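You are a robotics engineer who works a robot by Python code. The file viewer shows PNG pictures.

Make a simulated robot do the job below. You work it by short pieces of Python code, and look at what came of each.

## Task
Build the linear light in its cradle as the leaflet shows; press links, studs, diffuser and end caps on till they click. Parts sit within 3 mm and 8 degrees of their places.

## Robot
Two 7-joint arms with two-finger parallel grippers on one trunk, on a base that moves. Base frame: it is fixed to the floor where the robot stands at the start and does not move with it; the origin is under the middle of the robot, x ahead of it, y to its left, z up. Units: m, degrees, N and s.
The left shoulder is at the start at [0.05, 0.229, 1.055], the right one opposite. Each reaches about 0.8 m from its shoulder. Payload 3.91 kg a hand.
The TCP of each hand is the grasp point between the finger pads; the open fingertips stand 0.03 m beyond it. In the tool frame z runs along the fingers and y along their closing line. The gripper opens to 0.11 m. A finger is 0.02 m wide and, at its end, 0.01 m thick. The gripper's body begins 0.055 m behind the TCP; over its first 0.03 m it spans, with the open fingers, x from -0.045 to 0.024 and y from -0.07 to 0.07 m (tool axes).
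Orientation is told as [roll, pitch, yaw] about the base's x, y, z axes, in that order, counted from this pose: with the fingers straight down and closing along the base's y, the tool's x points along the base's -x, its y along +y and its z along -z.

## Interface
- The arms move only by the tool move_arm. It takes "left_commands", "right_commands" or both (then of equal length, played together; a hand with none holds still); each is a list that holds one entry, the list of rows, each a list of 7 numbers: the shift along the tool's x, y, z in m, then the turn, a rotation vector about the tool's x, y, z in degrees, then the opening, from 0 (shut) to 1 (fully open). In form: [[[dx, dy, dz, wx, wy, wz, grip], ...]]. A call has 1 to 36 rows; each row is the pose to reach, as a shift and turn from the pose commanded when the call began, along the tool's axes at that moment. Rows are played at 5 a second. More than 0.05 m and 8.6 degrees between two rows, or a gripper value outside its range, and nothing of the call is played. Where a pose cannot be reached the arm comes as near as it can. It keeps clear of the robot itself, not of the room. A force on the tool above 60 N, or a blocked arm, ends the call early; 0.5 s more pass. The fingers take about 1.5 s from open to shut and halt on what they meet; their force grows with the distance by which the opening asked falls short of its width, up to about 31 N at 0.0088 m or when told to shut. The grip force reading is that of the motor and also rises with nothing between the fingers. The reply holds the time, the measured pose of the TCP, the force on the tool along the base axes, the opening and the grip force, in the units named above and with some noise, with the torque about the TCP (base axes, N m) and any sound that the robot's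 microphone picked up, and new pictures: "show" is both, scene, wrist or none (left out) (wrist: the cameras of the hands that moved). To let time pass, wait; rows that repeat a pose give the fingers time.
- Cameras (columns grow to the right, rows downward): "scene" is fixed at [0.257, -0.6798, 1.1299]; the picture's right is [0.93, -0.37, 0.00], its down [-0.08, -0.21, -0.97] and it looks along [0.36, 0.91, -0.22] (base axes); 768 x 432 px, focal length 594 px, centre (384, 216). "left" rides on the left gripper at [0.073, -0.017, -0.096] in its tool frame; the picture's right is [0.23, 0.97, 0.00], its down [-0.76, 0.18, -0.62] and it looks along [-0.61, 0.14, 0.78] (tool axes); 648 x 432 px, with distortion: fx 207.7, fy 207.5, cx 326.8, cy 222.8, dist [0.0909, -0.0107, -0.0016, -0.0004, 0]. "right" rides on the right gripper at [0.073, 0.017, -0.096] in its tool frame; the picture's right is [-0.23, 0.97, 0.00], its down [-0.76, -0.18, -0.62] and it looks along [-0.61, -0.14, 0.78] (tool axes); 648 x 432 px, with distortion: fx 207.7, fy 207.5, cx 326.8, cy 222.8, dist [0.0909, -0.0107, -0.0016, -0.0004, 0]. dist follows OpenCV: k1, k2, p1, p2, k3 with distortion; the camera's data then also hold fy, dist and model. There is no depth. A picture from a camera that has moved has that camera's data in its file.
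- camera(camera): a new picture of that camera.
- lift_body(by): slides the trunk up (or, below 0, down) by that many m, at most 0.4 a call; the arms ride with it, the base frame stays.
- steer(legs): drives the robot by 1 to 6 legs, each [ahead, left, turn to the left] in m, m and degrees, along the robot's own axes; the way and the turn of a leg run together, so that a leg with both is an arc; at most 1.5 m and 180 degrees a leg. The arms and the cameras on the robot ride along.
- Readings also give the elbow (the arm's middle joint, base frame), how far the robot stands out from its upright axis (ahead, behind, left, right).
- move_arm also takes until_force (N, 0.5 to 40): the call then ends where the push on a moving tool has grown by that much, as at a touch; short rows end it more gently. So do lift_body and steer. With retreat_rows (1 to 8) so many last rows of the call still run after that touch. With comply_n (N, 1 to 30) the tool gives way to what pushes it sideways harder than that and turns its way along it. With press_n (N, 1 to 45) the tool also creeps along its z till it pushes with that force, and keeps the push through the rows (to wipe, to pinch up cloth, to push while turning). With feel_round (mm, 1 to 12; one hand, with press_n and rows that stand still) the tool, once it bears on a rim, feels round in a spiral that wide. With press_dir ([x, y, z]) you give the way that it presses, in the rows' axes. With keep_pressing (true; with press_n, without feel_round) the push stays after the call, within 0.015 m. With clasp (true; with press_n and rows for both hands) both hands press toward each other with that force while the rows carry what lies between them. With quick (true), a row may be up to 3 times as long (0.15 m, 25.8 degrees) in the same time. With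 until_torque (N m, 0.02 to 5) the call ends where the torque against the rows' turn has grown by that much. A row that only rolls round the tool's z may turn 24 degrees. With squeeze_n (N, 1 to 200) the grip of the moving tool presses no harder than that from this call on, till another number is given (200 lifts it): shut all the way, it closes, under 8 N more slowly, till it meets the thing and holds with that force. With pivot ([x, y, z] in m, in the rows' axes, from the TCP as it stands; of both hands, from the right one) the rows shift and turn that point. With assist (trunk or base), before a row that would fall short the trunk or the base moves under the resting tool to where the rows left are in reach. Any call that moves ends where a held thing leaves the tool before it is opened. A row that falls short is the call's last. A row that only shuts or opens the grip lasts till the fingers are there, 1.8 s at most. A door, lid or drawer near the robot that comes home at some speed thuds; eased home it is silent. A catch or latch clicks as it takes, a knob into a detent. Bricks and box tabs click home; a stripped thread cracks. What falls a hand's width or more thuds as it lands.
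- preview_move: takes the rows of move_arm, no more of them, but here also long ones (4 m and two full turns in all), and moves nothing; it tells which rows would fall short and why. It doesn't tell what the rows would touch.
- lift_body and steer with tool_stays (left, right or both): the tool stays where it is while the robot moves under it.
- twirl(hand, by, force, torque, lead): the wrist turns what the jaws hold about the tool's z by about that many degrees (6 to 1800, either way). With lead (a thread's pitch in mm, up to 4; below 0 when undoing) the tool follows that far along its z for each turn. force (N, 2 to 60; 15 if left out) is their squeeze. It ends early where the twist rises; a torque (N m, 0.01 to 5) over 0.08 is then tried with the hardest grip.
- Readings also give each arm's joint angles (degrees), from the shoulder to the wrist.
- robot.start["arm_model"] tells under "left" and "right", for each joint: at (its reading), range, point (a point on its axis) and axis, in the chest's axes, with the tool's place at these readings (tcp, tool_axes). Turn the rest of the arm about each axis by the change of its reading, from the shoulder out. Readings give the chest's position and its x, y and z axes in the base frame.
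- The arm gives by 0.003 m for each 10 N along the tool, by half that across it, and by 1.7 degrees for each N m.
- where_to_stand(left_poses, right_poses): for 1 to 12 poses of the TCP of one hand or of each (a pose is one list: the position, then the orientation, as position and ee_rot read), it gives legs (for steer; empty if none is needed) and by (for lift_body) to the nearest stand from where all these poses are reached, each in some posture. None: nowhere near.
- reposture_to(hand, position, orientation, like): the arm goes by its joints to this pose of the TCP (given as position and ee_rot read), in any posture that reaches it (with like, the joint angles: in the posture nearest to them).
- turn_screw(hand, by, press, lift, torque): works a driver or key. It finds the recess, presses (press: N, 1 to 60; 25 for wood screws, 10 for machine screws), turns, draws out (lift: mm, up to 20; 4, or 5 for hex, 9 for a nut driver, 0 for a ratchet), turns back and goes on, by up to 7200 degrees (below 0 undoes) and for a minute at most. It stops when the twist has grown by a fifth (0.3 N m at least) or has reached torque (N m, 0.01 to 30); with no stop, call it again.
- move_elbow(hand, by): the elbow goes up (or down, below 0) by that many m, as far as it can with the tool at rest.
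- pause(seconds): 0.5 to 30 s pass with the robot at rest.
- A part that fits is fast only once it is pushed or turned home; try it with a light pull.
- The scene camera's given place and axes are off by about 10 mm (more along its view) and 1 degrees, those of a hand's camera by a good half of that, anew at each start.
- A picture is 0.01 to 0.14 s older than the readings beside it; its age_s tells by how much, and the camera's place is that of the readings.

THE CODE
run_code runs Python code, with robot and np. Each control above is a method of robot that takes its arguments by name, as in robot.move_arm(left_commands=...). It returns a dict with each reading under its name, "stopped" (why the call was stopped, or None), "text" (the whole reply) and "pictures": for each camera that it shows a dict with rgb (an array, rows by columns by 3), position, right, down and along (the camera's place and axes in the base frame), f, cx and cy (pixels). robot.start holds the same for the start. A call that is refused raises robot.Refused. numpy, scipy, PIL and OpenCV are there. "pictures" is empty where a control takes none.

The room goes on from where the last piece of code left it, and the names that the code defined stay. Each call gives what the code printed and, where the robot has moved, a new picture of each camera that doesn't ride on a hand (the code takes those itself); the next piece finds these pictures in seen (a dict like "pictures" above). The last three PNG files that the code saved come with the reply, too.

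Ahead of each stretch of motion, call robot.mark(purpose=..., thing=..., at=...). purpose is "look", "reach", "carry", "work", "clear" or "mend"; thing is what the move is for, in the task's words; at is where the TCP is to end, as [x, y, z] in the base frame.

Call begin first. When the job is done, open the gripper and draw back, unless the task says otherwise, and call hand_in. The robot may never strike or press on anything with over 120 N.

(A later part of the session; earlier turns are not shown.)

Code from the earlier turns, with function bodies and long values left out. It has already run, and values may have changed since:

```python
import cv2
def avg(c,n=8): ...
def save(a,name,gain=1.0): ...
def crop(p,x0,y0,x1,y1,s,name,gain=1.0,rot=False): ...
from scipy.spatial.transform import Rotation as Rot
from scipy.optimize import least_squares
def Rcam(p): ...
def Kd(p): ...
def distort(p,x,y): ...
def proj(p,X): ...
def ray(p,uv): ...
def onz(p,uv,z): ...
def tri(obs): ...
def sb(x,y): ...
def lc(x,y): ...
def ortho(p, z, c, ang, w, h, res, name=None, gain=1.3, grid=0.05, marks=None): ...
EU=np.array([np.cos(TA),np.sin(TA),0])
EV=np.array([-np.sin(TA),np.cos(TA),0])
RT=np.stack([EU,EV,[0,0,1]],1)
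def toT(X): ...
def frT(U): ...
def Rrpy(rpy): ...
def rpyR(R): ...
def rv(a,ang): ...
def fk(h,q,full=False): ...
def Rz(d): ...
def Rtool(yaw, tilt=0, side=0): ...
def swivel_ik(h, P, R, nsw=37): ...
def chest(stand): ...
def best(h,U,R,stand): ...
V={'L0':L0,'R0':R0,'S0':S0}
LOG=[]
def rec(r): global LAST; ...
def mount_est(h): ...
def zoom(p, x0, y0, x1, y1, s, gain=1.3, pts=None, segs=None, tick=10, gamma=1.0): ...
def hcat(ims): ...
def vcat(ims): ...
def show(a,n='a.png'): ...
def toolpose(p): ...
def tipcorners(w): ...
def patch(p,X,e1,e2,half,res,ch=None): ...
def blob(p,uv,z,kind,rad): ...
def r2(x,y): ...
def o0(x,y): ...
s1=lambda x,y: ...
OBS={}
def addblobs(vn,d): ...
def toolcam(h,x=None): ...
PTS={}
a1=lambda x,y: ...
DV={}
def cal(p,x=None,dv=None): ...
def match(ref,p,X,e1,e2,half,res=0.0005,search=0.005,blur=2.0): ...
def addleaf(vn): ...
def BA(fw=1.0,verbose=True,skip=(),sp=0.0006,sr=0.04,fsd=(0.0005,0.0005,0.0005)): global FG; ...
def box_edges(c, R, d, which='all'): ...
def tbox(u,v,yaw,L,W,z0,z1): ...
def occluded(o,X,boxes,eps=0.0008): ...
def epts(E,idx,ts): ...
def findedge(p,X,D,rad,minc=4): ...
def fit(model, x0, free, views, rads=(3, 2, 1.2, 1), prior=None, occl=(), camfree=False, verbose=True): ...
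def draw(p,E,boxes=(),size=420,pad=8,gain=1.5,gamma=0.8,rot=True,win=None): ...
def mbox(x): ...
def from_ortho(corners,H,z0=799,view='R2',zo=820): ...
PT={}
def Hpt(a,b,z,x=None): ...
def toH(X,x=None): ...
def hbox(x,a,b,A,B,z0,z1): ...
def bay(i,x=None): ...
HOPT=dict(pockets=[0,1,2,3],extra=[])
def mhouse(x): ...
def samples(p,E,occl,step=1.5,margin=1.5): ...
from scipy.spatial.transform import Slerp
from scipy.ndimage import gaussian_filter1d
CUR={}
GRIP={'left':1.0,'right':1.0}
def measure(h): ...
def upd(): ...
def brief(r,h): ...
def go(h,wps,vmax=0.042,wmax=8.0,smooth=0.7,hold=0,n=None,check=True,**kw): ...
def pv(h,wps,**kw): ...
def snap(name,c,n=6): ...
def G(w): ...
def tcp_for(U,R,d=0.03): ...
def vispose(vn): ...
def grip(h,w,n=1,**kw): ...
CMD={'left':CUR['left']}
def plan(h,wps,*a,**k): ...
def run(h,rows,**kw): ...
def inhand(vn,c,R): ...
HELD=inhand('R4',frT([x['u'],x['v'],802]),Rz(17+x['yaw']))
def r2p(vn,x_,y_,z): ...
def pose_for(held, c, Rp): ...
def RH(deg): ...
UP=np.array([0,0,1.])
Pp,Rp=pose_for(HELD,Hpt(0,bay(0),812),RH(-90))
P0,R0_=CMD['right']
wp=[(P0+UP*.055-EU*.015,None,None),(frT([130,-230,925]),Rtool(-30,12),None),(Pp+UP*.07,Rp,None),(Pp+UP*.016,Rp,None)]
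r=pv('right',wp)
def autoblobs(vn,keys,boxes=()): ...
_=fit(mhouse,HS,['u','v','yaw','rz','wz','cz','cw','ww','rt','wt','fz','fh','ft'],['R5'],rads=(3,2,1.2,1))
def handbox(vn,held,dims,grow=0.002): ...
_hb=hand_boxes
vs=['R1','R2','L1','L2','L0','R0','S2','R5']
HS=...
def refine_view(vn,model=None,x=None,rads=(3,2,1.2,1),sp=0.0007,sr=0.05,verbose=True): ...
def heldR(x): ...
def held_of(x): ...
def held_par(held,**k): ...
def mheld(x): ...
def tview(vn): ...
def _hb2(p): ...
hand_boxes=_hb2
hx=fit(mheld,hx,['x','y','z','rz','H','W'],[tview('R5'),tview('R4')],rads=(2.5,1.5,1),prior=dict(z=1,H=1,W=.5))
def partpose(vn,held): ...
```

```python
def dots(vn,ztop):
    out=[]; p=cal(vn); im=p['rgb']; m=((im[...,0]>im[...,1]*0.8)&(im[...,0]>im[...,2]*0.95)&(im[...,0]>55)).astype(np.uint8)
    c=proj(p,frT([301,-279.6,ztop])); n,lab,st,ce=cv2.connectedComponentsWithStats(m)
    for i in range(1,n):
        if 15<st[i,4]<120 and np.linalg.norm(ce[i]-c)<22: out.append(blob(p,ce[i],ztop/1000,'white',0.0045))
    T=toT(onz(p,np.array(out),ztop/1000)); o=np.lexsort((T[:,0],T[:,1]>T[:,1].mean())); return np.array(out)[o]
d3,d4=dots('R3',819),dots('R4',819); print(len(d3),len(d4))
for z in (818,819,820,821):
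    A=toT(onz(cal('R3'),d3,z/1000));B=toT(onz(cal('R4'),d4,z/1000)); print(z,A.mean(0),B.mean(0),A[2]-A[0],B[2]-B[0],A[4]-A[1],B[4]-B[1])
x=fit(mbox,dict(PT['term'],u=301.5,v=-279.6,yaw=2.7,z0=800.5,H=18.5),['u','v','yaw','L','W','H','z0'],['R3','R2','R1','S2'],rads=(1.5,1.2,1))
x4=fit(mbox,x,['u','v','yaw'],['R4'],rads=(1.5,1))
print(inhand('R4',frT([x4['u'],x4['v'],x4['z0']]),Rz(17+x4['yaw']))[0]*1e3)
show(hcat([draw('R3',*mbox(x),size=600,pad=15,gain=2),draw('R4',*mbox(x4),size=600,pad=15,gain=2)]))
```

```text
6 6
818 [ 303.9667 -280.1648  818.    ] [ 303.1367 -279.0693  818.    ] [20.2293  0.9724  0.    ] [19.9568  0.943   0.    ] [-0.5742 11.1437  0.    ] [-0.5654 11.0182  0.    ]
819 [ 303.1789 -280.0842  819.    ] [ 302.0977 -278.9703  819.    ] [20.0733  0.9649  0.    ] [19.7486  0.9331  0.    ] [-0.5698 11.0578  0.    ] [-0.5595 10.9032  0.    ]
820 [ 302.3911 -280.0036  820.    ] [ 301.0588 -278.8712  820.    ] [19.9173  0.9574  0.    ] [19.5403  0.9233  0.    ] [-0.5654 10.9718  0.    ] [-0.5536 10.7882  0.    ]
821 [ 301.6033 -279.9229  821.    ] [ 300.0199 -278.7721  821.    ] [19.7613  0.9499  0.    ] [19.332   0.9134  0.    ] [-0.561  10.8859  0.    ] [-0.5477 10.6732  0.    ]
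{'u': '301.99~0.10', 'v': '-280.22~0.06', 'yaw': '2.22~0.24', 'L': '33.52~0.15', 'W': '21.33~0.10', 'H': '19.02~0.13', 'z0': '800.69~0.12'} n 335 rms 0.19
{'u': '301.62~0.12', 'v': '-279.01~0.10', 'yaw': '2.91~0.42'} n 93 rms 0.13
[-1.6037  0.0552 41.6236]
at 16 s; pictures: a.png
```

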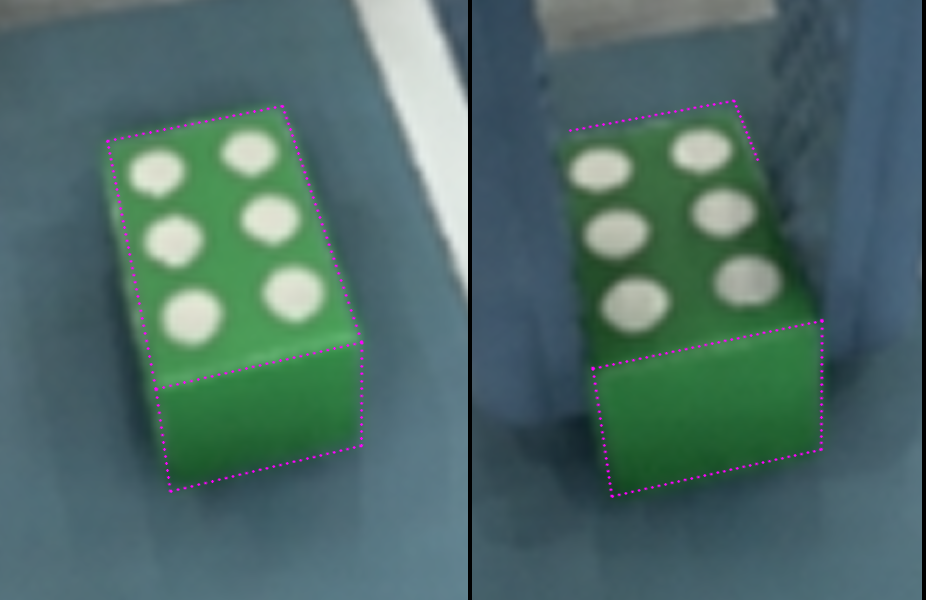

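```python
for v in ('R3','R4','R5'): print(v,toT(toolpose(V[v])[0]),toT(V[v]['reading'][0]),rpyR(Rz(-17)@toolpose(V[v])[1]))
tp=tview('R5'); d5=[]
p=cal('R5'); P,R=vispose('R5'); ztop=toT(P+R@(HELD[0]+HELD[1][:,2]*.018))[2]
d5=np.array([blob(p,q,ztop/1000,'white',0.0045) for q in d4]); print((d5-d4).round(2))
DOT=np.array([[a,b,19.5] for b in (-5.5,5.5) for a in (-10,0,10)])/1000
for free in (['x','y','z','rz'],['x','y','z','rz','ry']):
    h0=held_par(HELD,L=34,W=22,H=19)
    def res(y):
        xx=dict(h0); xx.update(zip(free,y)); c,R=held_of(xx); return (proj(tp,c+DOT@R.T)-d5).ravel()
    s=least_squares(res,[h0[k] for k in free]); h0.update(zip(free,s.x)); print({k:round(h0[k],2) for k in ['x','y','z','rz','ry']},np.abs(s.fun).max(),partpose('R5',held_of(h0)))
    if len(free)==4: h1=dict(h0)
show(hcat([draw(tview(v),*mheld(h1),size=600,pad=15,gain=2) for v in ('R4','R5')]))
```

```text
R3 [ 290.3773 -280.7502  875.769 ] [ 289.9446 -281.5751  875.2   ] [ -0.2416 -12.2016   2.3915]
R4 [ 291.6117 -279.5746  841.1226] [ 291.6264 -280.5207  841.5   ] [  0.0262 -11.7203   2.8149]
R5 [-132.3173  147.3158  865.5394] [-133.2944  147.5173  866.    ] [ -0.0702 -11.713  -89.2159]
[[ 0.11 -0.32]
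 [-0.25 -0.27]
 [-0.19 -0.26]
 [-0.16 -0.34]
 [-0.31 -0.25]
 [-0.16 -0.32]]
{'x': np.float64(-2.85), 'y': np.float64(-0.2), 'z': np.float64(44.78), 'rz': np.float64(0.05), 'ry': np.float64(11.72)} 0.2897565757747884 (array([ -1.7804, 150.495 , 822.2176]), array([ -0.0279,  -0.1403, -90.0231]))
{'x': np.float64(-3.52), 'y': np.float64(-0.28), 'z': np.float64(45.49), 'rz': np.float64(0.0), 'ry': np.float64(11.08)} 0.23508091148636368 (array([ -1.8687, 149.7013, 821.6621]), array([ -0.0378,  -0.7817, -89.9751]))
at 16 s; pictures: a.png
```

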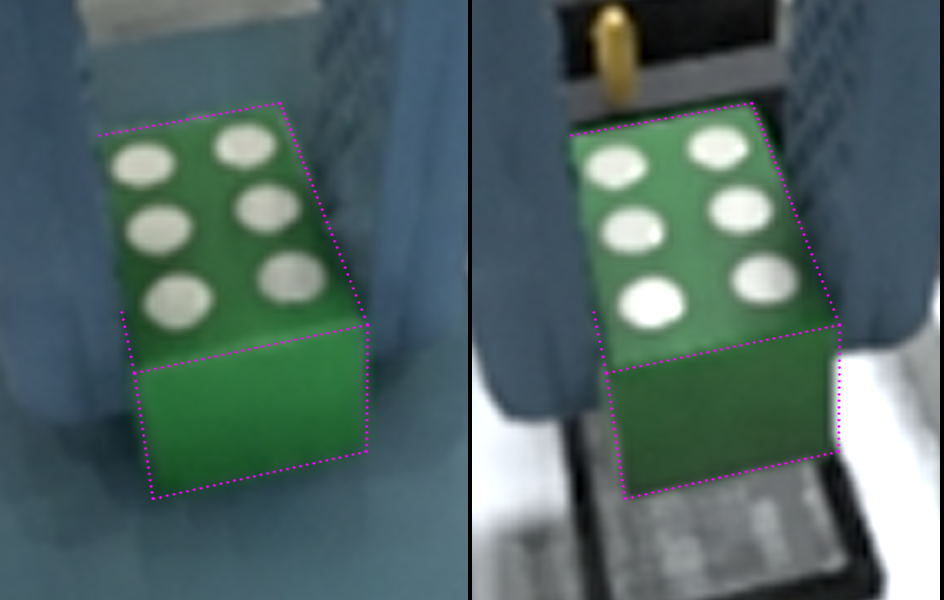

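```python
hx=held_par(HELD,L=34,W=22,H=19); hx.update(x=-1.6,y=0.05,z=41.9,rz=0); HELD=held_of(hx)
print(partpose('R5',HELD))
def corrected(h,vn,Pt,Rt):
    # command that should bring the hand, seen at vispose(vn), to (Pt,Rt)
    P,R=vispose(vn); Pc,Rc=CMD[h]; return Pc+(Pt-P),Rt@R.T@Rc
Pt,Rt=corrected('right','R5',*pose_for(HELD,Hpt(0,bay(0),818.5),RH(-90)))
go('right',[(Pt,Rt,None)],vmax=0.005,hold=1)
def look(vn,h,dims=None,held=None):
    snap(vn,h)
    if dims: V[vn]['occl']=[handbox(vn,held or HELD,dims)]
    refine_view(vn)
    if dims: print('part in housing frame',*partpose(vn,held or HELD))
look('R6','right',(34,22,19))
show(draw('R6',*mhouse(HS),size=1000,win=(270,110,390,230)))
```

```text
(array([ -1.532 , 152.3137, 824.7795]), array([ -0.0381,  -0.1403, -89.9744]))
t=16.7 stop=None right T=[-131.3  154.6  860.7] rpy=[ -0.14 -11.71 -89.39] F=[-0.4, 0.9, 0.1] tq=[-0.02, -0.04, -0.01] open=0.0209 gf=17.8 q=[76.9, 23.2, -93.9, 102.7, -97.6, 94.0, 30.7]
   | right joints allow a turn about the tool's z of: [140.0, -200.0]
   err vs cmd mm [-1.  -1.9 -0.2] deg [-0.13  0.2   0.2 ]
R6 dv mm [ 0.83  0.98 -0.17] deg [-0.116  0.01   0.111] sd [0.11 0.08 0.1 ] n 434
part in housing frame [  0.419  159.8166 820.0981] [ -0.0793  -0.0646 -90.0492]
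at 17 s; pictures: scene, a.png
```

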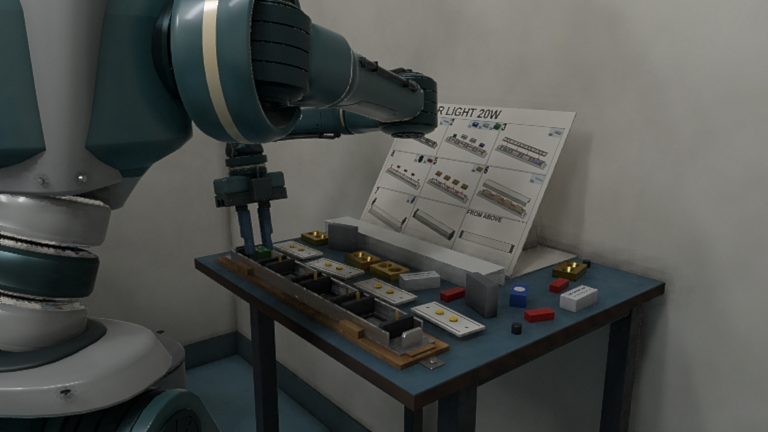

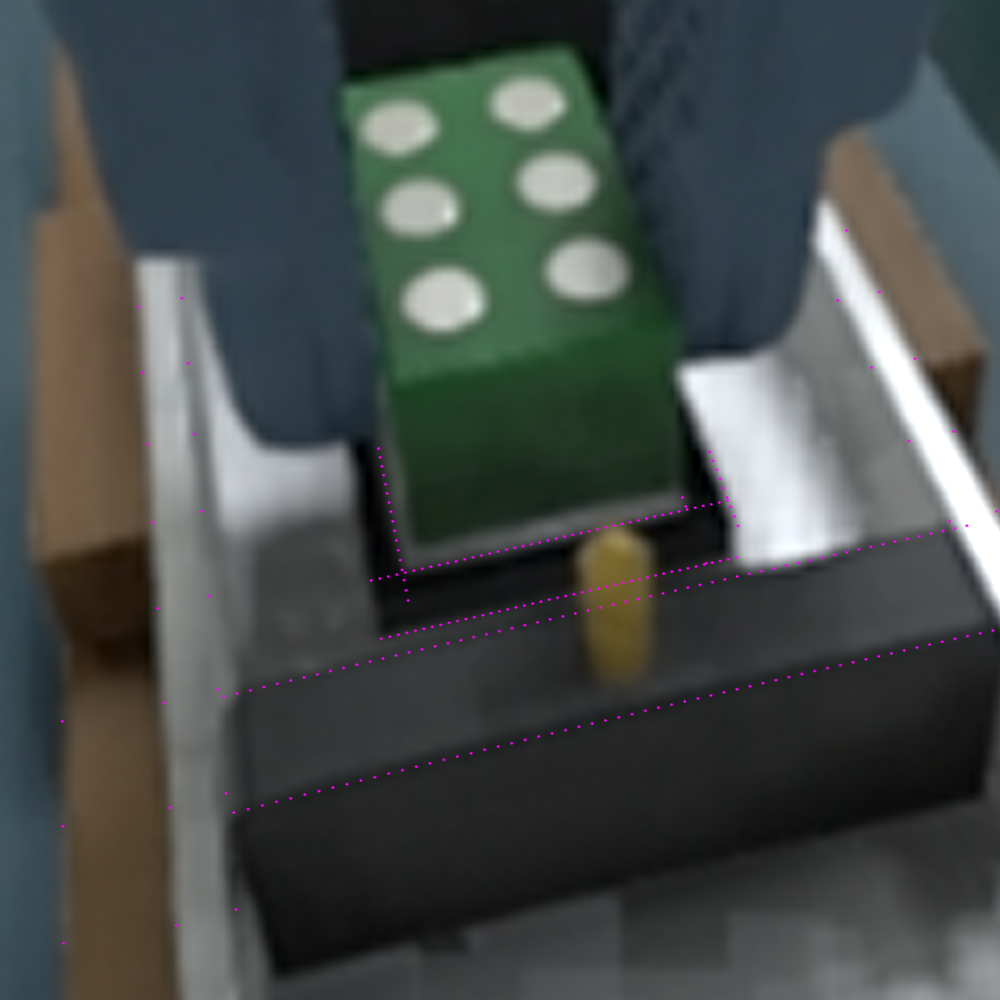

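```python
def wait(s,h='right'):
    r=rec(robot.pause(seconds=s)); upd(); brief(r,h); print('   err vs cmd mm',((CUR[h][0]-CMD[h][0])@RT*1e3).round(1)); return r
wait(0.8); look('R7','right',(34,22,19))
```

```text
t=17.5 stop=None right T=[-131.3  154.4  860.9] rpy=[ -0.09 -11.64 -89.34] F=[0.1, -0.3, 0.8] tq=[0.02, 0.03, -0.02] open=0.0209 gf=17.4 q=[76.9, 23.2, -93.9, 102.8, -97.7, 94.0, 30.7]
   | left_mean force: [-0.16, -0.1, 0.1]
   | right_mean force: [-0.19, 0.01, -0.2]
   err vs cmd mm [-1.1 -2.1  0. ]
R7 dv mm [ 0.86  0.81 -0.42] deg [-0.118  0.009  0.088] sd [0.11 0.08 0.11] n 435
part in housing frame [  0.3441 159.5002 820.0474] [ -0.0521  -0.0113 -90.0341]
at 18 s; pictures: scene
```

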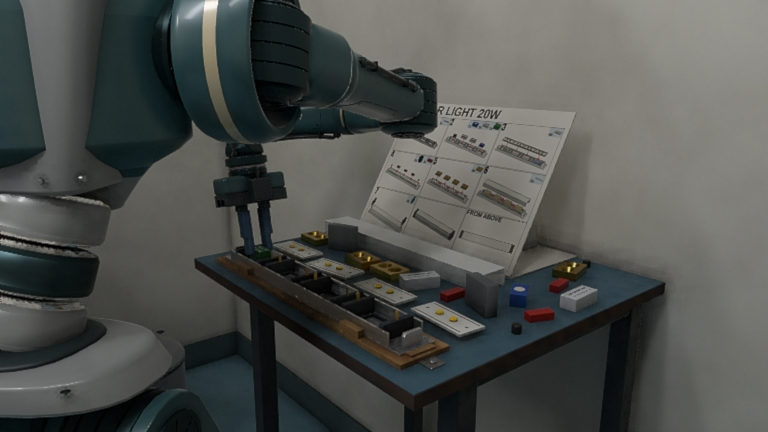

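```python
Pt,Rt=corrected('right','R7',*pose_for(HELD,Hpt(0,bay(0),817.5),RH(-90)))
go('right',[(Pt,Rt,None),(Pt-UP*.0075,Rt,None)],vmax=0.003,smooth=0.2,until_force=4)
look('R8','right',(34,22,19))
show(draw('R8',*mhouse(HS),size=900,win=(270,110,390,230)))
```

```text
t=19.3 stop=stopped in row 6 (right hand): the force on the tool changed by as much as was asked; the commanded pose now lies on the row's line, as far along as the tool got right T=[-130.9  153.7  853.7] rpy=[  0.13 -11.54 -89.27] F=[0.2, -2.5, 0.8] tq=[-0.13, 0.04, -0.01] open=0.0209 gf=18.7 q=[76.3, 23.2, -94.5, 102.7, -98.7, 93.3, 30.8]
   | right joints allow a turn about the tool's z of: [140.0, -200.0]
   | stopped in row 6 (right hand): the force on the tool changed by as much as was asked; the commanded pose now lies on the row's line, as far along as the tool got
   err vs cmd mm [-0.3 -0.9  2.9] deg [ 0.03 -0.02  0.34]
R8 dv mm [-0.06 -0.15 -0.62] deg [-0.111 -0.004 -0.053] sd [0.11 0.07 0.09] n 385
part in housing frame [  0.3167 158.6512 812.9792] [  0.1932   0.1009 -90.0291]
at 19 s; pictures: scene, a.png
```

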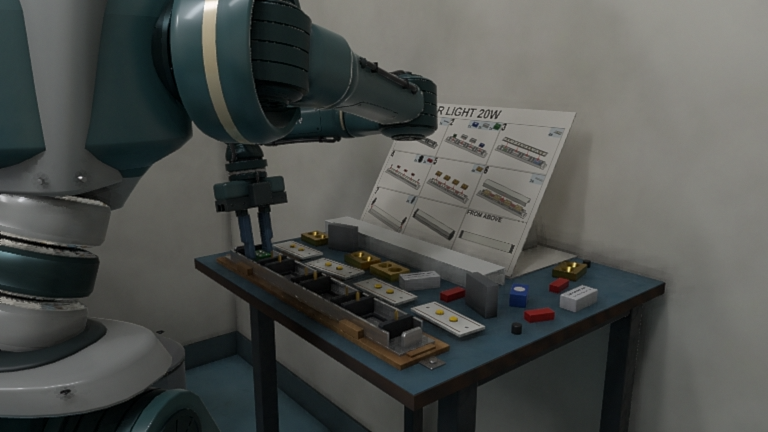

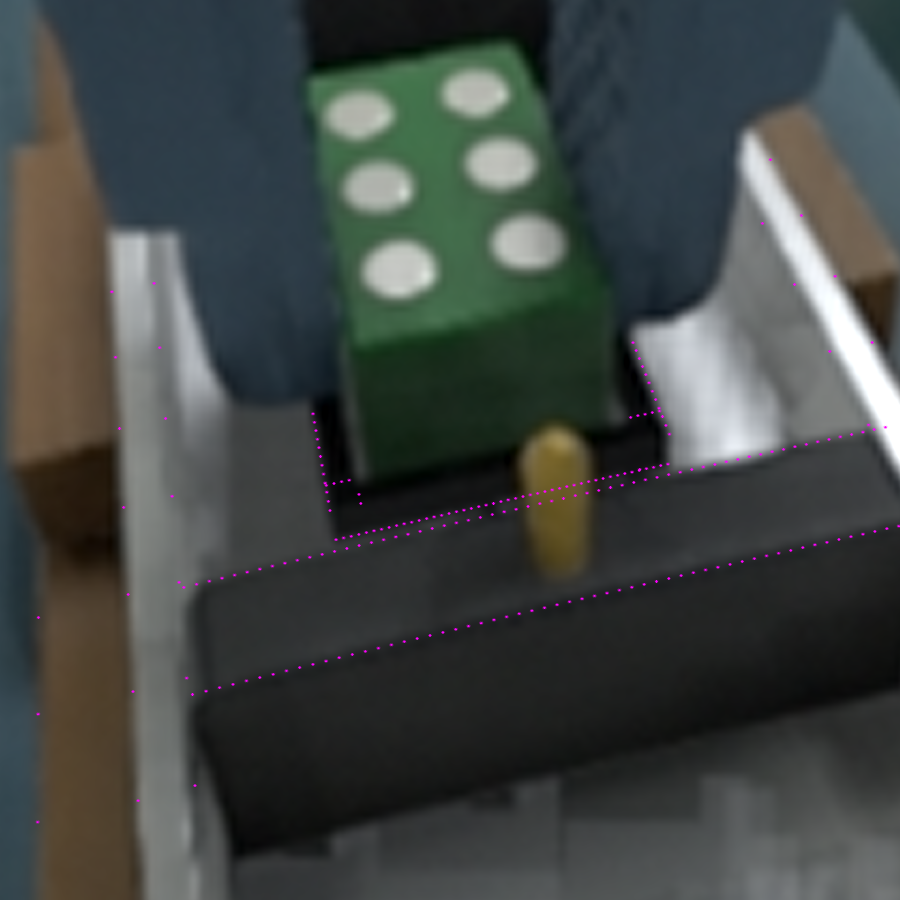

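```python
Pc,Rc=CMD['right']
go('right',[(Pc-EV*.0013-UP*.0005,Rc,None),(Pc-EV*.0013-UP*.004,Rc,None)],vmax=0.002,smooth=0.2,until_force=5)
look('R9','right',(34,22,19))
show(draw('R9',*mhouse(HS),size=900,win=(270,110,390,230)))
```

```text
t=20.7 stop=stopped in row 4 (right hand): the force on the tool changed by as much as was asked; the commanded pose now lies on the row's line, as far along as the tool got right T=[-130.9  152.9  854.1] rpy=[  0.26 -11.39 -89.43] F=[-0.6, -0.3, 0.9] tq=[-0.04, 0.01, 0.03] open=0.0209 gf=18.3 q=[76.3, 23.4, -94.4, 103.0, -98.9, 93.2, 31.0]
   | right joints allow a turn about the tool's z of: [140.0, -200.0]
   | stopped in row 4 (right hand): the force on the tool changed by as much as was asked; the commanded pose now lies on the row's line, as far along as the tool got
   err vs cmd mm [0.  0.5 4.4] deg [ 0.15 -0.13 -0.13]
R9 dv mm [-0.36  0.98 -1.05] deg [-0.047  0.009  0.038] sd [0.11 0.07 0.09] n 409
part in housing frame [  0.2975 158.5846 813.0873] [  0.3225   0.2869 -90.0953]
at 21 s; pictures: scene, a.png
```

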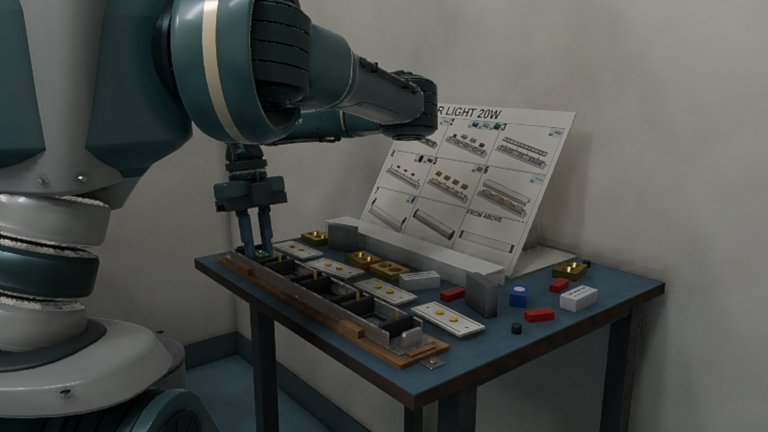

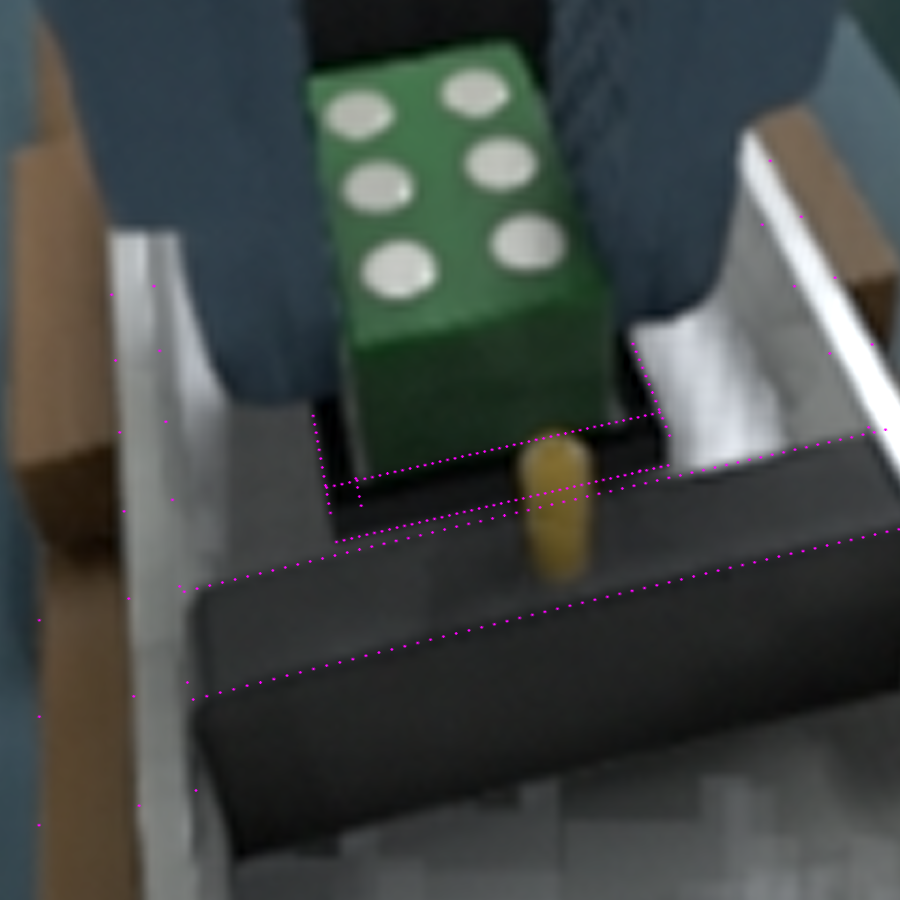

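```python
Pc,Rc=CMD['right']
robot.mark(purpose='clear',thing='terminal block',at=list(Pc+UP*.06))
grip('right',27)
go('right',[(Pc+UP*.018,Rc,G(28)),(Pc+UP*.065,Rc,G(44))],vmax=0.025,smooth=0.3)
snap('R10','right'); snap('S10','scene')
TERMBOX=hbox(HS,0,bay(0),23,35,811,832)
V['R10']['occl']=[TERMBOX]; refine_view('R10'); V['R10']['occl']=[]
def mboxH(x):
    b=(Hpt(x['a'],x['b'],x['z0']+x['H']/2),RH(x['yaw']),np.array([x['L'],x['W'],x['H']])/1000); return box_edges(*b,which=x.get('which','all')),[b]
xt=fit(mboxH,dict(a=0,b=157.3,yaw=90,L=34,W=22,H=20,z0=811,which='nobot'),['a','b','yaw','z0'],['R10'],rads=(2,1.2,1),occl=mhouse(HS)[1])
show(draw('R10',*mboxH(xt),size=900,pad=45))
```

```text
t=21.2 stop=None right T=[-131.   153.   854.5] rpy=[  0.27 -11.45 -89.43] F=[-0.5, -0.5, -0.9] tq=[0.01, 0.0, 0.04] open=0.0272 gf=0.1 q=[76.3, 23.4, -94.5, 103.2, -98.9, 93.2, 31.2]
   | left_mean force: [-0.01, 0.16, -0.12]
   | right_mean force: [0.18, -0.15, 0.3]
   | right joints allow a turn about the tool's z of: [140.0, -200.0]
   err vs cmd mm [-0.1  0.1  0.4] deg [-0.06 -0.    0.  ]
t=22.6 stop=None right T=[-132.   153.4  919.6] rpy=[  0.31 -11.29 -89.34] F=[0.0, 0.1, -0.7] tq=[0.03, -0.01, 0.03] open=0.0441 gf=0.0 q=[82.0, 24.0, -89.4, 106.4, -91.8, 99.1, 33.0]
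   | right joints allow a turn about the tool's z of: [140.0, -200.0]
   err vs cmd mm [-1.1  0.4  0.5] deg [ 0.1  -0.04  0.1 ]
R10 dv mm [-0.7   0.74 -0.72] deg [-0.099  0.021 -0.007] sd [0.15 0.09 0.12] n 760
{'a': '-0.09~0.08', 'b': '155.45~0.29', 'yaw': '91.00~0.33', 'z0': '806.87~0.52'} n 91 rms 0.2
at 23 s; pictures: scene, a.png
```

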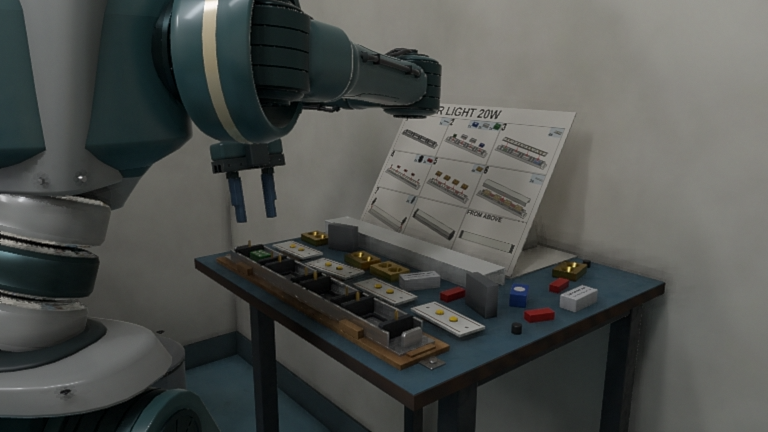

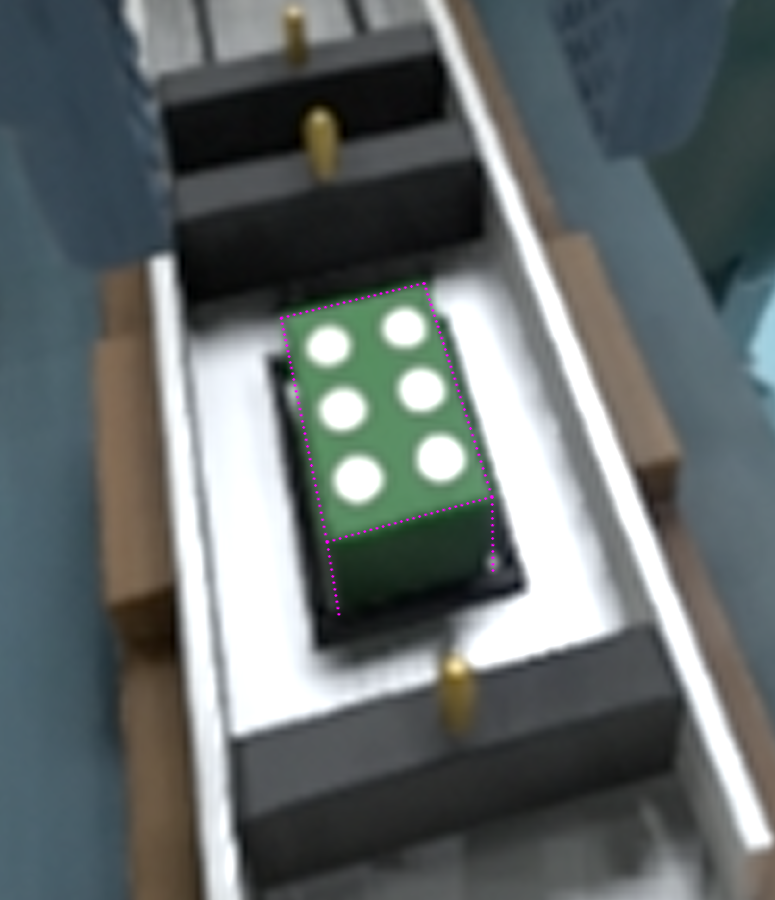

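```python
print([ (r['t'],r['trunk travel left (down, up)'][0],r['chest position']) for r,c in LOG])
for_d=lambda vn:np.array([blob(cal(vn),q,0.830,'white',0.0045) for q in proj(cal(vn),np.array([Hpt(b,157.2-a,830) for b in (-5.5,5.5) for a in (-10,0,10)]))])
d9,d10=for_d('R9'),for_d('R10')
T=np.array([toH(tri([(cal('R9'),a),(cal('R10'),b)])[0]) for a,b in zip(d9,d10)]); print(T,T.mean(0))
ZT=800.0
for k in ('drvA','drvB','sens'):
    PT[k]['z0']=800.5; print(k,end=' ');PT[k]=fit(mbox,PT[k],['u','v','yaw','L','W','z0','H'],['R1','R2','S2','L0'],rads=(2,1.2,1))
x=PT['drvB']; Rg=Rtool(x['yaw']); Pg=tcp_for([x['u'],x['v'],810],Rg)
wp=[(frT([-20,-60,935]),Rtool(-50,6),G(46)),(Pg+UP*.075-EU*.02,Rg,G(46)),(Pg+UP*.03,Rg,G(46))]
r=pv('right',wp+[(Pg,Rg,None)])
if 'every row' in r['text']:
    robot.mark(purpose='reach',thing='LED driver',at=list(Pg))
    CMD['right']=(CMD['right'][0],CMD['right'][1])
    go('right',wp,hold=2)
    snap('R11','right'); x=fit(mbox,dict(x,L=59.6,W=25.8),['u','v','yaw','z0','H'],['R11'],rads=(3,2,1.2,1),prior=dict(z0=1,H=1))
    show(draw('R11',*mbox(x),size=900,pad=45)); crop(V['R11'],0,0,648,432,2,'b.png',1.3,rot=True)
```

```text
[(0.0, -0.275, [-0.0003, -0.001, 1.0537]), (3.2, -0.275, [0.1484, 0.0077, 1.0542]), (4.8, -0.37, [0.1494, 0.0086, 1.1486]), (8.8, -0.37, [0.1493, 0.0083, 1.1514]), (10.3, -0.37, [0.1494, 0.0083, 1.1514]), (11.4, -0.37, [0.1494, 0.0083, 1.1514]), (15.9, -0.37, [0.1485, 0.0073, 1.151]), (16.7, -0.37, [0.1484, 0.0074, 1.151]), (17.5, -0.37, [0.1485, 0.0073, 1.151]), (19.3, -0.371, [0.1484, 0.0071, 1.151]), (20.7, -0.371, [0.1484, 0.0073, 1.1509]), (21.2, -0.371, [0.1485, 0.0073, 1.151]), (22.6, -0.371, [0.1485, 0.0073, 1.151])]
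[[ -5.4583 167.7946 831.1871]
 [ -5.6011 157.6355 830.8873]
 [ -5.5834 147.5166 830.6987]
 [  5.4114 168.0159 831.3766]
 [  5.4356 158.0659 831.3954]
 [  5.4814 147.7585 830.949 ]] [ -0.0524 157.7978 831.0824]
drvA {'u': '32.24~0.07', 'v': '-79.58~0.05', 'yaw': '-21.28~0.12', 'L': '60.41~0.12', 'W': '26.69~0.08', 'z0': '800.11~0.15', 'H': '18.67~0.16'} n 340 rms 0.14
drvB {'u': '167.32~0.08', 'v': '-277.63~0.05', 'yaw': '3.31~0.12', 'L': '59.98~0.14', 'W': '25.74~0.09', 'z0': '800.67~0.09', 'H': '18.68~0.10'} n 380 rms 0.14
sens {'u': '107.61~0.10', 'v': '-216.67~0.09', 'yaw': '33.51~0.19', 'L': '45.42~0.16', 'W': '23.92~0.13', 'z0': '800.03~0.13', 'H': '18.81~0.11'} n 389 rms 0.14
16 every row is in reach
t=26.3 stop=None right T=[ 165.7 -279.7  870. ] rpy=[-0.3  -0.03  3.05] F=[-0.3, 0.1, 0.4] tq=[0.04, -0.01, 0.01] open=0.0459 gf=0.1 q=[75.1, 96.2, -93.2, 89.9, -88.6, 72.2, -148.7]
   | left_mean force: [0.26, -0.6, -0.05]
   | right_mean force: [0.41, 0.37, 0.05]
   | right joints allow a turn about the tool's z of: [320.0, -20.0]
   err vs cmd mm [-1.6 -2.1 -0. ] deg [-0.3  -0.04 -0.26]
{'u': '167.44~0.07', 'v': '-276.84~0.03', 'yaw': '3.40~0.08', 'z0': '800.98~0.30', 'H': '18.62~0.21'} n 178 rms 0.11
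at 26 s; pictures: scene, a.png, b.png
```

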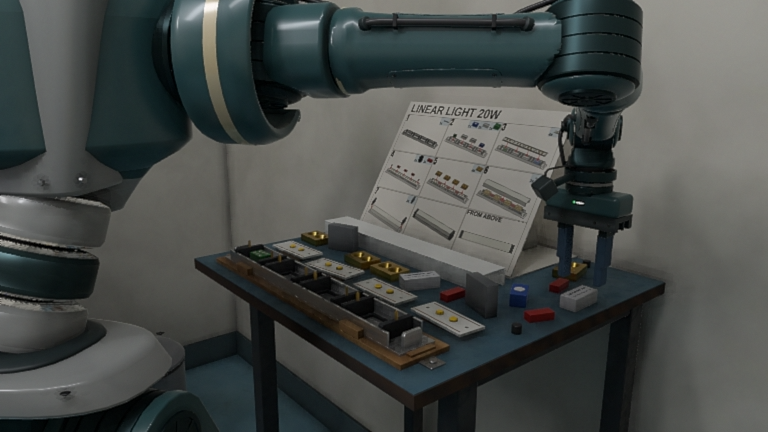

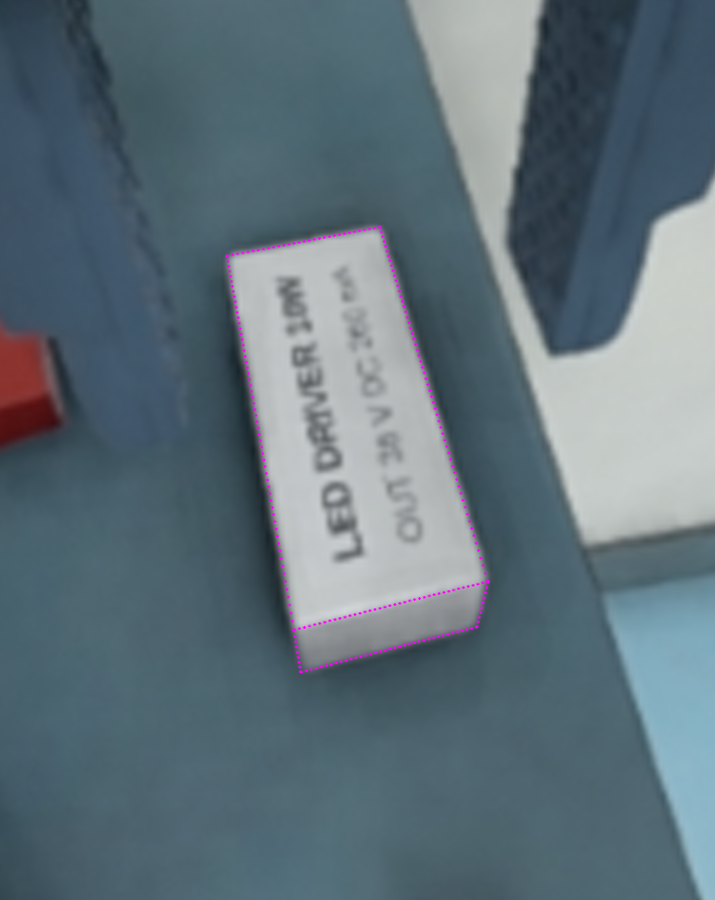

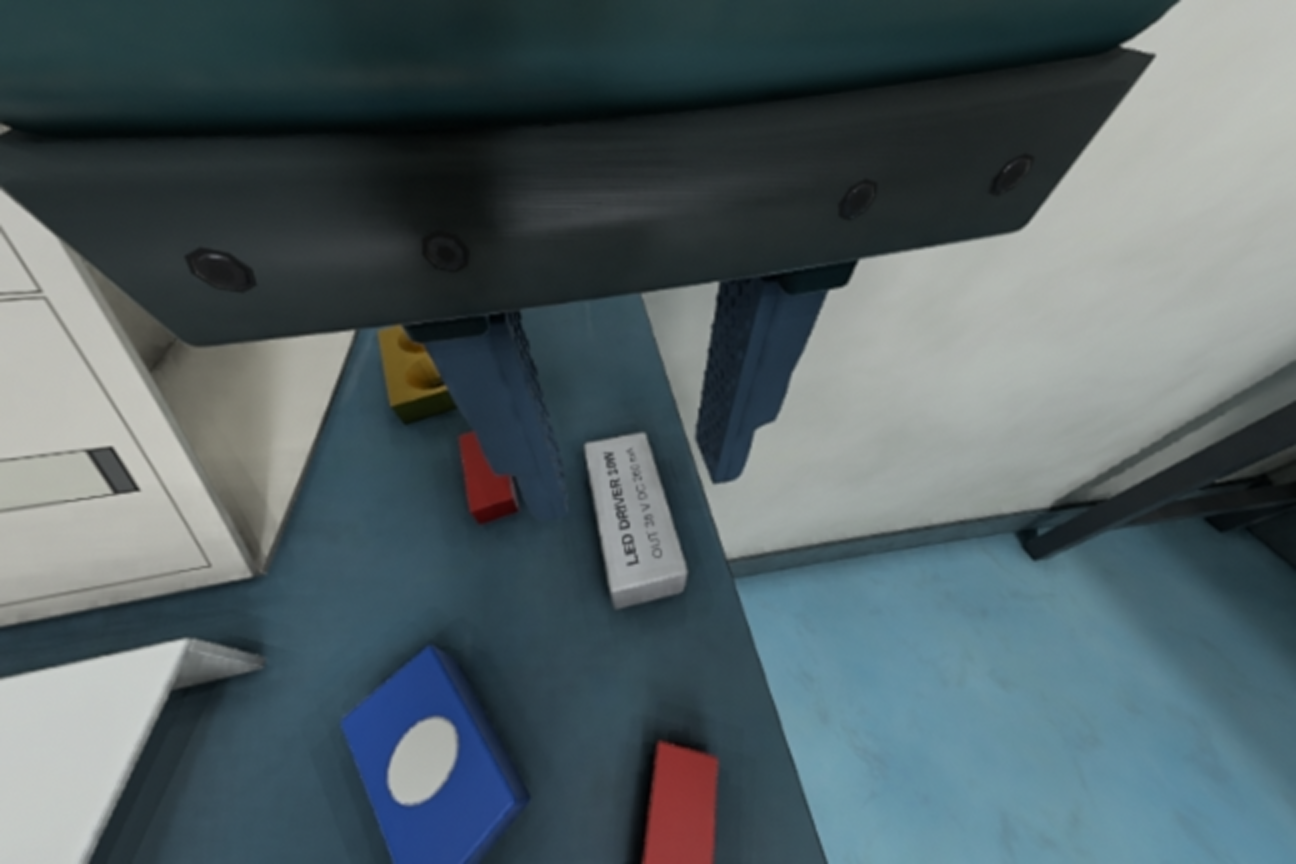

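```python
Rg=Rtool(x['yaw']); Pg=tcp_for([x['u'],x['v'],x['z0']+9.5],Rg)
Pt,Rt=corrected('right','R11',Pg,Rg)
go('right',[(Pt,Rt,G(38))],vmax=0.015); print('aim',toT(Pg))
grip('right',0,squeeze_n=20)
snap('R12','right'); snap('S12','scene')
x2=fit(mbox,x,['u','v','yaw'],['R12'],rads=(2,1.2,1))
HELD=inhand('R12',frT([x2['u'],x2['v'],x2['z0']]),Rz(17+x2['yaw'])); hx=held_par(HELD,L=59.6,W=25.8,H=18.6); print(hx)
hx2=fit(mheld,hx,['x','y','z','rz'],[tview('R12')],rads=(1.5,1))
show(draw(tview('R12'),*mheld(hx2),size=800,pad=15))
```

```text
t=27.7 stop=None right T=[ 167.4 -275.3  840.9] rpy=[0.1  0.02 3.51] F=[-0.5, -0.1, 0.5] tq=[-0.01, 0.01, 0.0] open=0.0382 gf=0.1 q=[72.4, 93.9, -95.6, 87.8, -87.8, 67.0, -149.3]
   | right joints allow a turn about the tool's z of: [320.0, -20.0]
   err vs cmd mm [-1.1  0.3  0.3] deg [-0.21  0.02 -0.13]
aim [ 167.4412 -276.8444  840.4811]
t=28.7 stop=None right T=[ 167.5 -275.3  841. ] rpy=[0.09 0.   3.49] F=[0.0, -0.6, 0.1] tq=[-0.02, 0.0, 0.01] open=0.0251 gf=17.2 q=[72.4, 93.9, -95.6, 87.8, -87.8, 67.0, -149.3]
   | left_mean force: [-0.06, -0.09, 0.15]
   | right_mean force: [-0.04, -0.06, -0.22]
   | right joints allow a turn about the tool's z of: [320.0, -20.0]
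   err vs cmd mm [-1.   0.3  0.4] deg [-0.22 -0.   -0.14]
{'u': '167.76~0.02', 'v': '-274.89~0.03', 'yaw': '3.37~0.08'} n 146 rms 0.17
{'x': np.float64(0.9694658792269917), 'y': np.float64(0.24682209601340746), 'z': np.float64(40.177972404600446), 'rx': np.float64(0.13436452471219398), 'ry': np.float64(-0.0013896455269009284), 'rz': np.float64(0.07410594004416951), 'L': 59.6, 'W': 25.8, 'H': 18.6}
{'x': '0.67~0.05', 'y': '0.15~0.04', 'z': '40.96~0.11', 'rz': '0.18~0.08'} n 178 rms 0.18
at 29 s; pictures: scene, a.png
```

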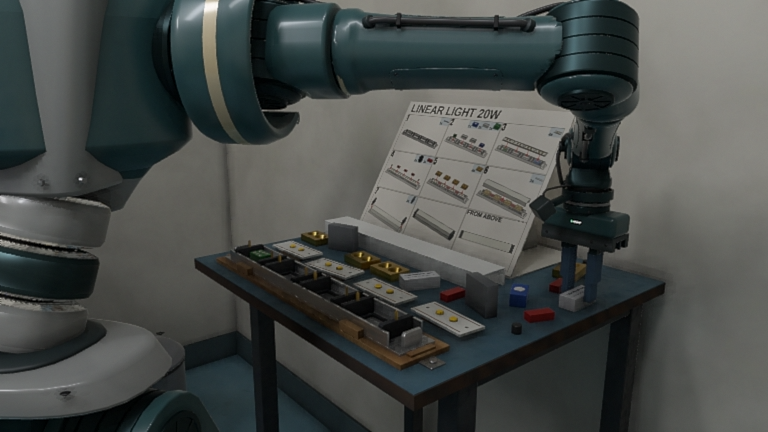

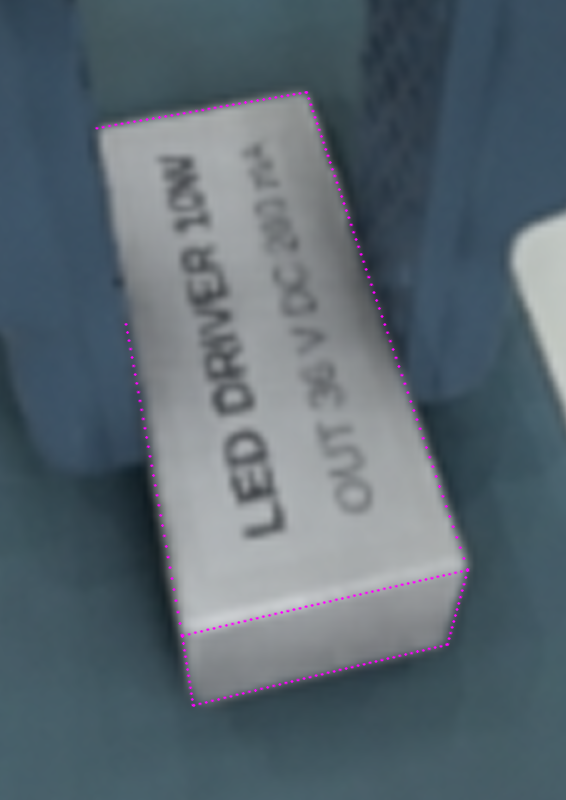

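```python
def _plan(h,wps,vmax=0.042,wmax=8.0,smooth=0.7,n=None,hold=0):
    P0,R0=CUR[h]; W=[(P0,R0,GRIP[h],None)]
    for w in wps:
        P,R,g=w[:3]; W.append((np.array(P,float),W[-1][1] if R is None else R,W[-1][2] if g is None else g,w[3] if len(w)>3 else vmax))
    L=[0]
    for a,b in zip(W[:-1],W[1:]):
        ang=np.degrees(Rot.from_matrix(a[1].T@b[1]).magnitude()); L.append(L[-1]+max(np.linalg.norm(b[0]-a[0])/b[3],ang/wmax,abs(b[2]-a[2])/0.14,1e-3))
    L=np.array(L); s=np.linspace(0,L[-1],600); ds=s[1]
    X=np.c_[np.array([np.interp(s,L,[w[0][k] for w in W]) for k in range(3)]).T,Slerp(L,Rot.from_matrix([R0.T@w[1] for w in W]))(s).as_rotvec(),np.interp(s,L,[w[2] for w in W])]
    if len(W)>2 and smooth:
        k=min(599,int(4*smooth/ds)); Xp=np.vstack([2*X[0]-X[k:0:-1],X,2*X[-1]-X[-2:-k-2:-1]]); X=gaussian_filter1d(Xp,min(smooth/ds,k/4),axis=0)[k:k+600]
    e=min(1.5,L[-1]/2+0.01); N=n or max(2,int(np.ceil(L[-1]+e)))
    tt=np.linspace(0,N,2001); vel=np.minimum(1,np.minimum(tt,N-tt)/e+1e-6); pos=np.r_[0,np.cumsum((vel[1:]+vel[:-1])/2)]; pos/=pos[-1]
    ss=np.interp(np.arange(1,N+1),tt,pos)*L[-1]
    Y=np.array([np.interp(ss,s,X[:,k]) for k in range(7)]).T
    rows=np.c_[(Y[:,:3]-P0)@R0,np.degrees(Y[:,3:6]),np.clip(Y[:,6],0,1)]
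    rows[-1]=np.r_[(W[-1][0]-P0)@R0,Rot.from_matrix(R0.T@W[-1][1]).as_rotvec(degrees=True),W[-1][2]]
    return [[float(v) for v in r] for r in rows]+[[float(v) for v in rows[-1]]]*hold
def sync(h): CMD[h]=CUR[h]
sync('right')
hx.update(x=0.8,y=0.15,z=40.8); HELD=held_of(hx); DIM=(60,26,19)
HOPT['pockets']=[1,2,3]; HOPT['extra']=[TERMBOX]
FZ=811.5
Pp,Rp=pose_for(HELD,Hpt(0,bay(1),FZ),RH(-90)); P0,_=CMD['right']
wp=[(P0+UP*.06,None,None),(frT([60,-180,925]),Rtool(-35),None),(Pp+UP*.075,Rp,None),(Pp+UP*.04,Rp,None,0.02),(Pp+UP*.011,Rp,None,0.006)]
r=pv('right',wp)
if 'every row' in r['text']:
    robot.mark(purpose='carry',thing='LED driver',at=list(Pp))
    go('right',wp)
    look('R13','right',DIM); snap('S13','scene')
    show(draw('R13',*mhouse(HS),size=1000,win=(230,80,430,280)))
    show(zoom(V['S13'],220,200,380,320,8,2.2,gamma=.8),'b.png')
```

```text
22 every row is in reach
t=33.4 stop=None right T=[-129.4   36.5  863.6] rpy=[  0.03  -0.14 -89.26] F=[-0.3, -1.5, -0.2] tq=[0.02, 0.03, 0.0] open=0.0251 gf=17.4 q=[74.8, 50.6, -96.3, 133.5, -109.4, 83.9, 34.6]
   | right joints allow a turn about the tool's z of: [140.0, -210.0]
   err vs cmd mm [ 0.1 -0.1  0.3] deg [-0.14  0.1  -0.09]
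R13 dv mm [ 0.64 -0.7  -0.25] deg [-0.082 -0.001 -0.001] sd [0.12 0.09 0.1 ] n 484
part in housing frame [  0.825   51.7504 823.5603] [ -0.0344  -0.1951 -90.0213]
at 33 s; pictures: scene, a.png, b.png
```

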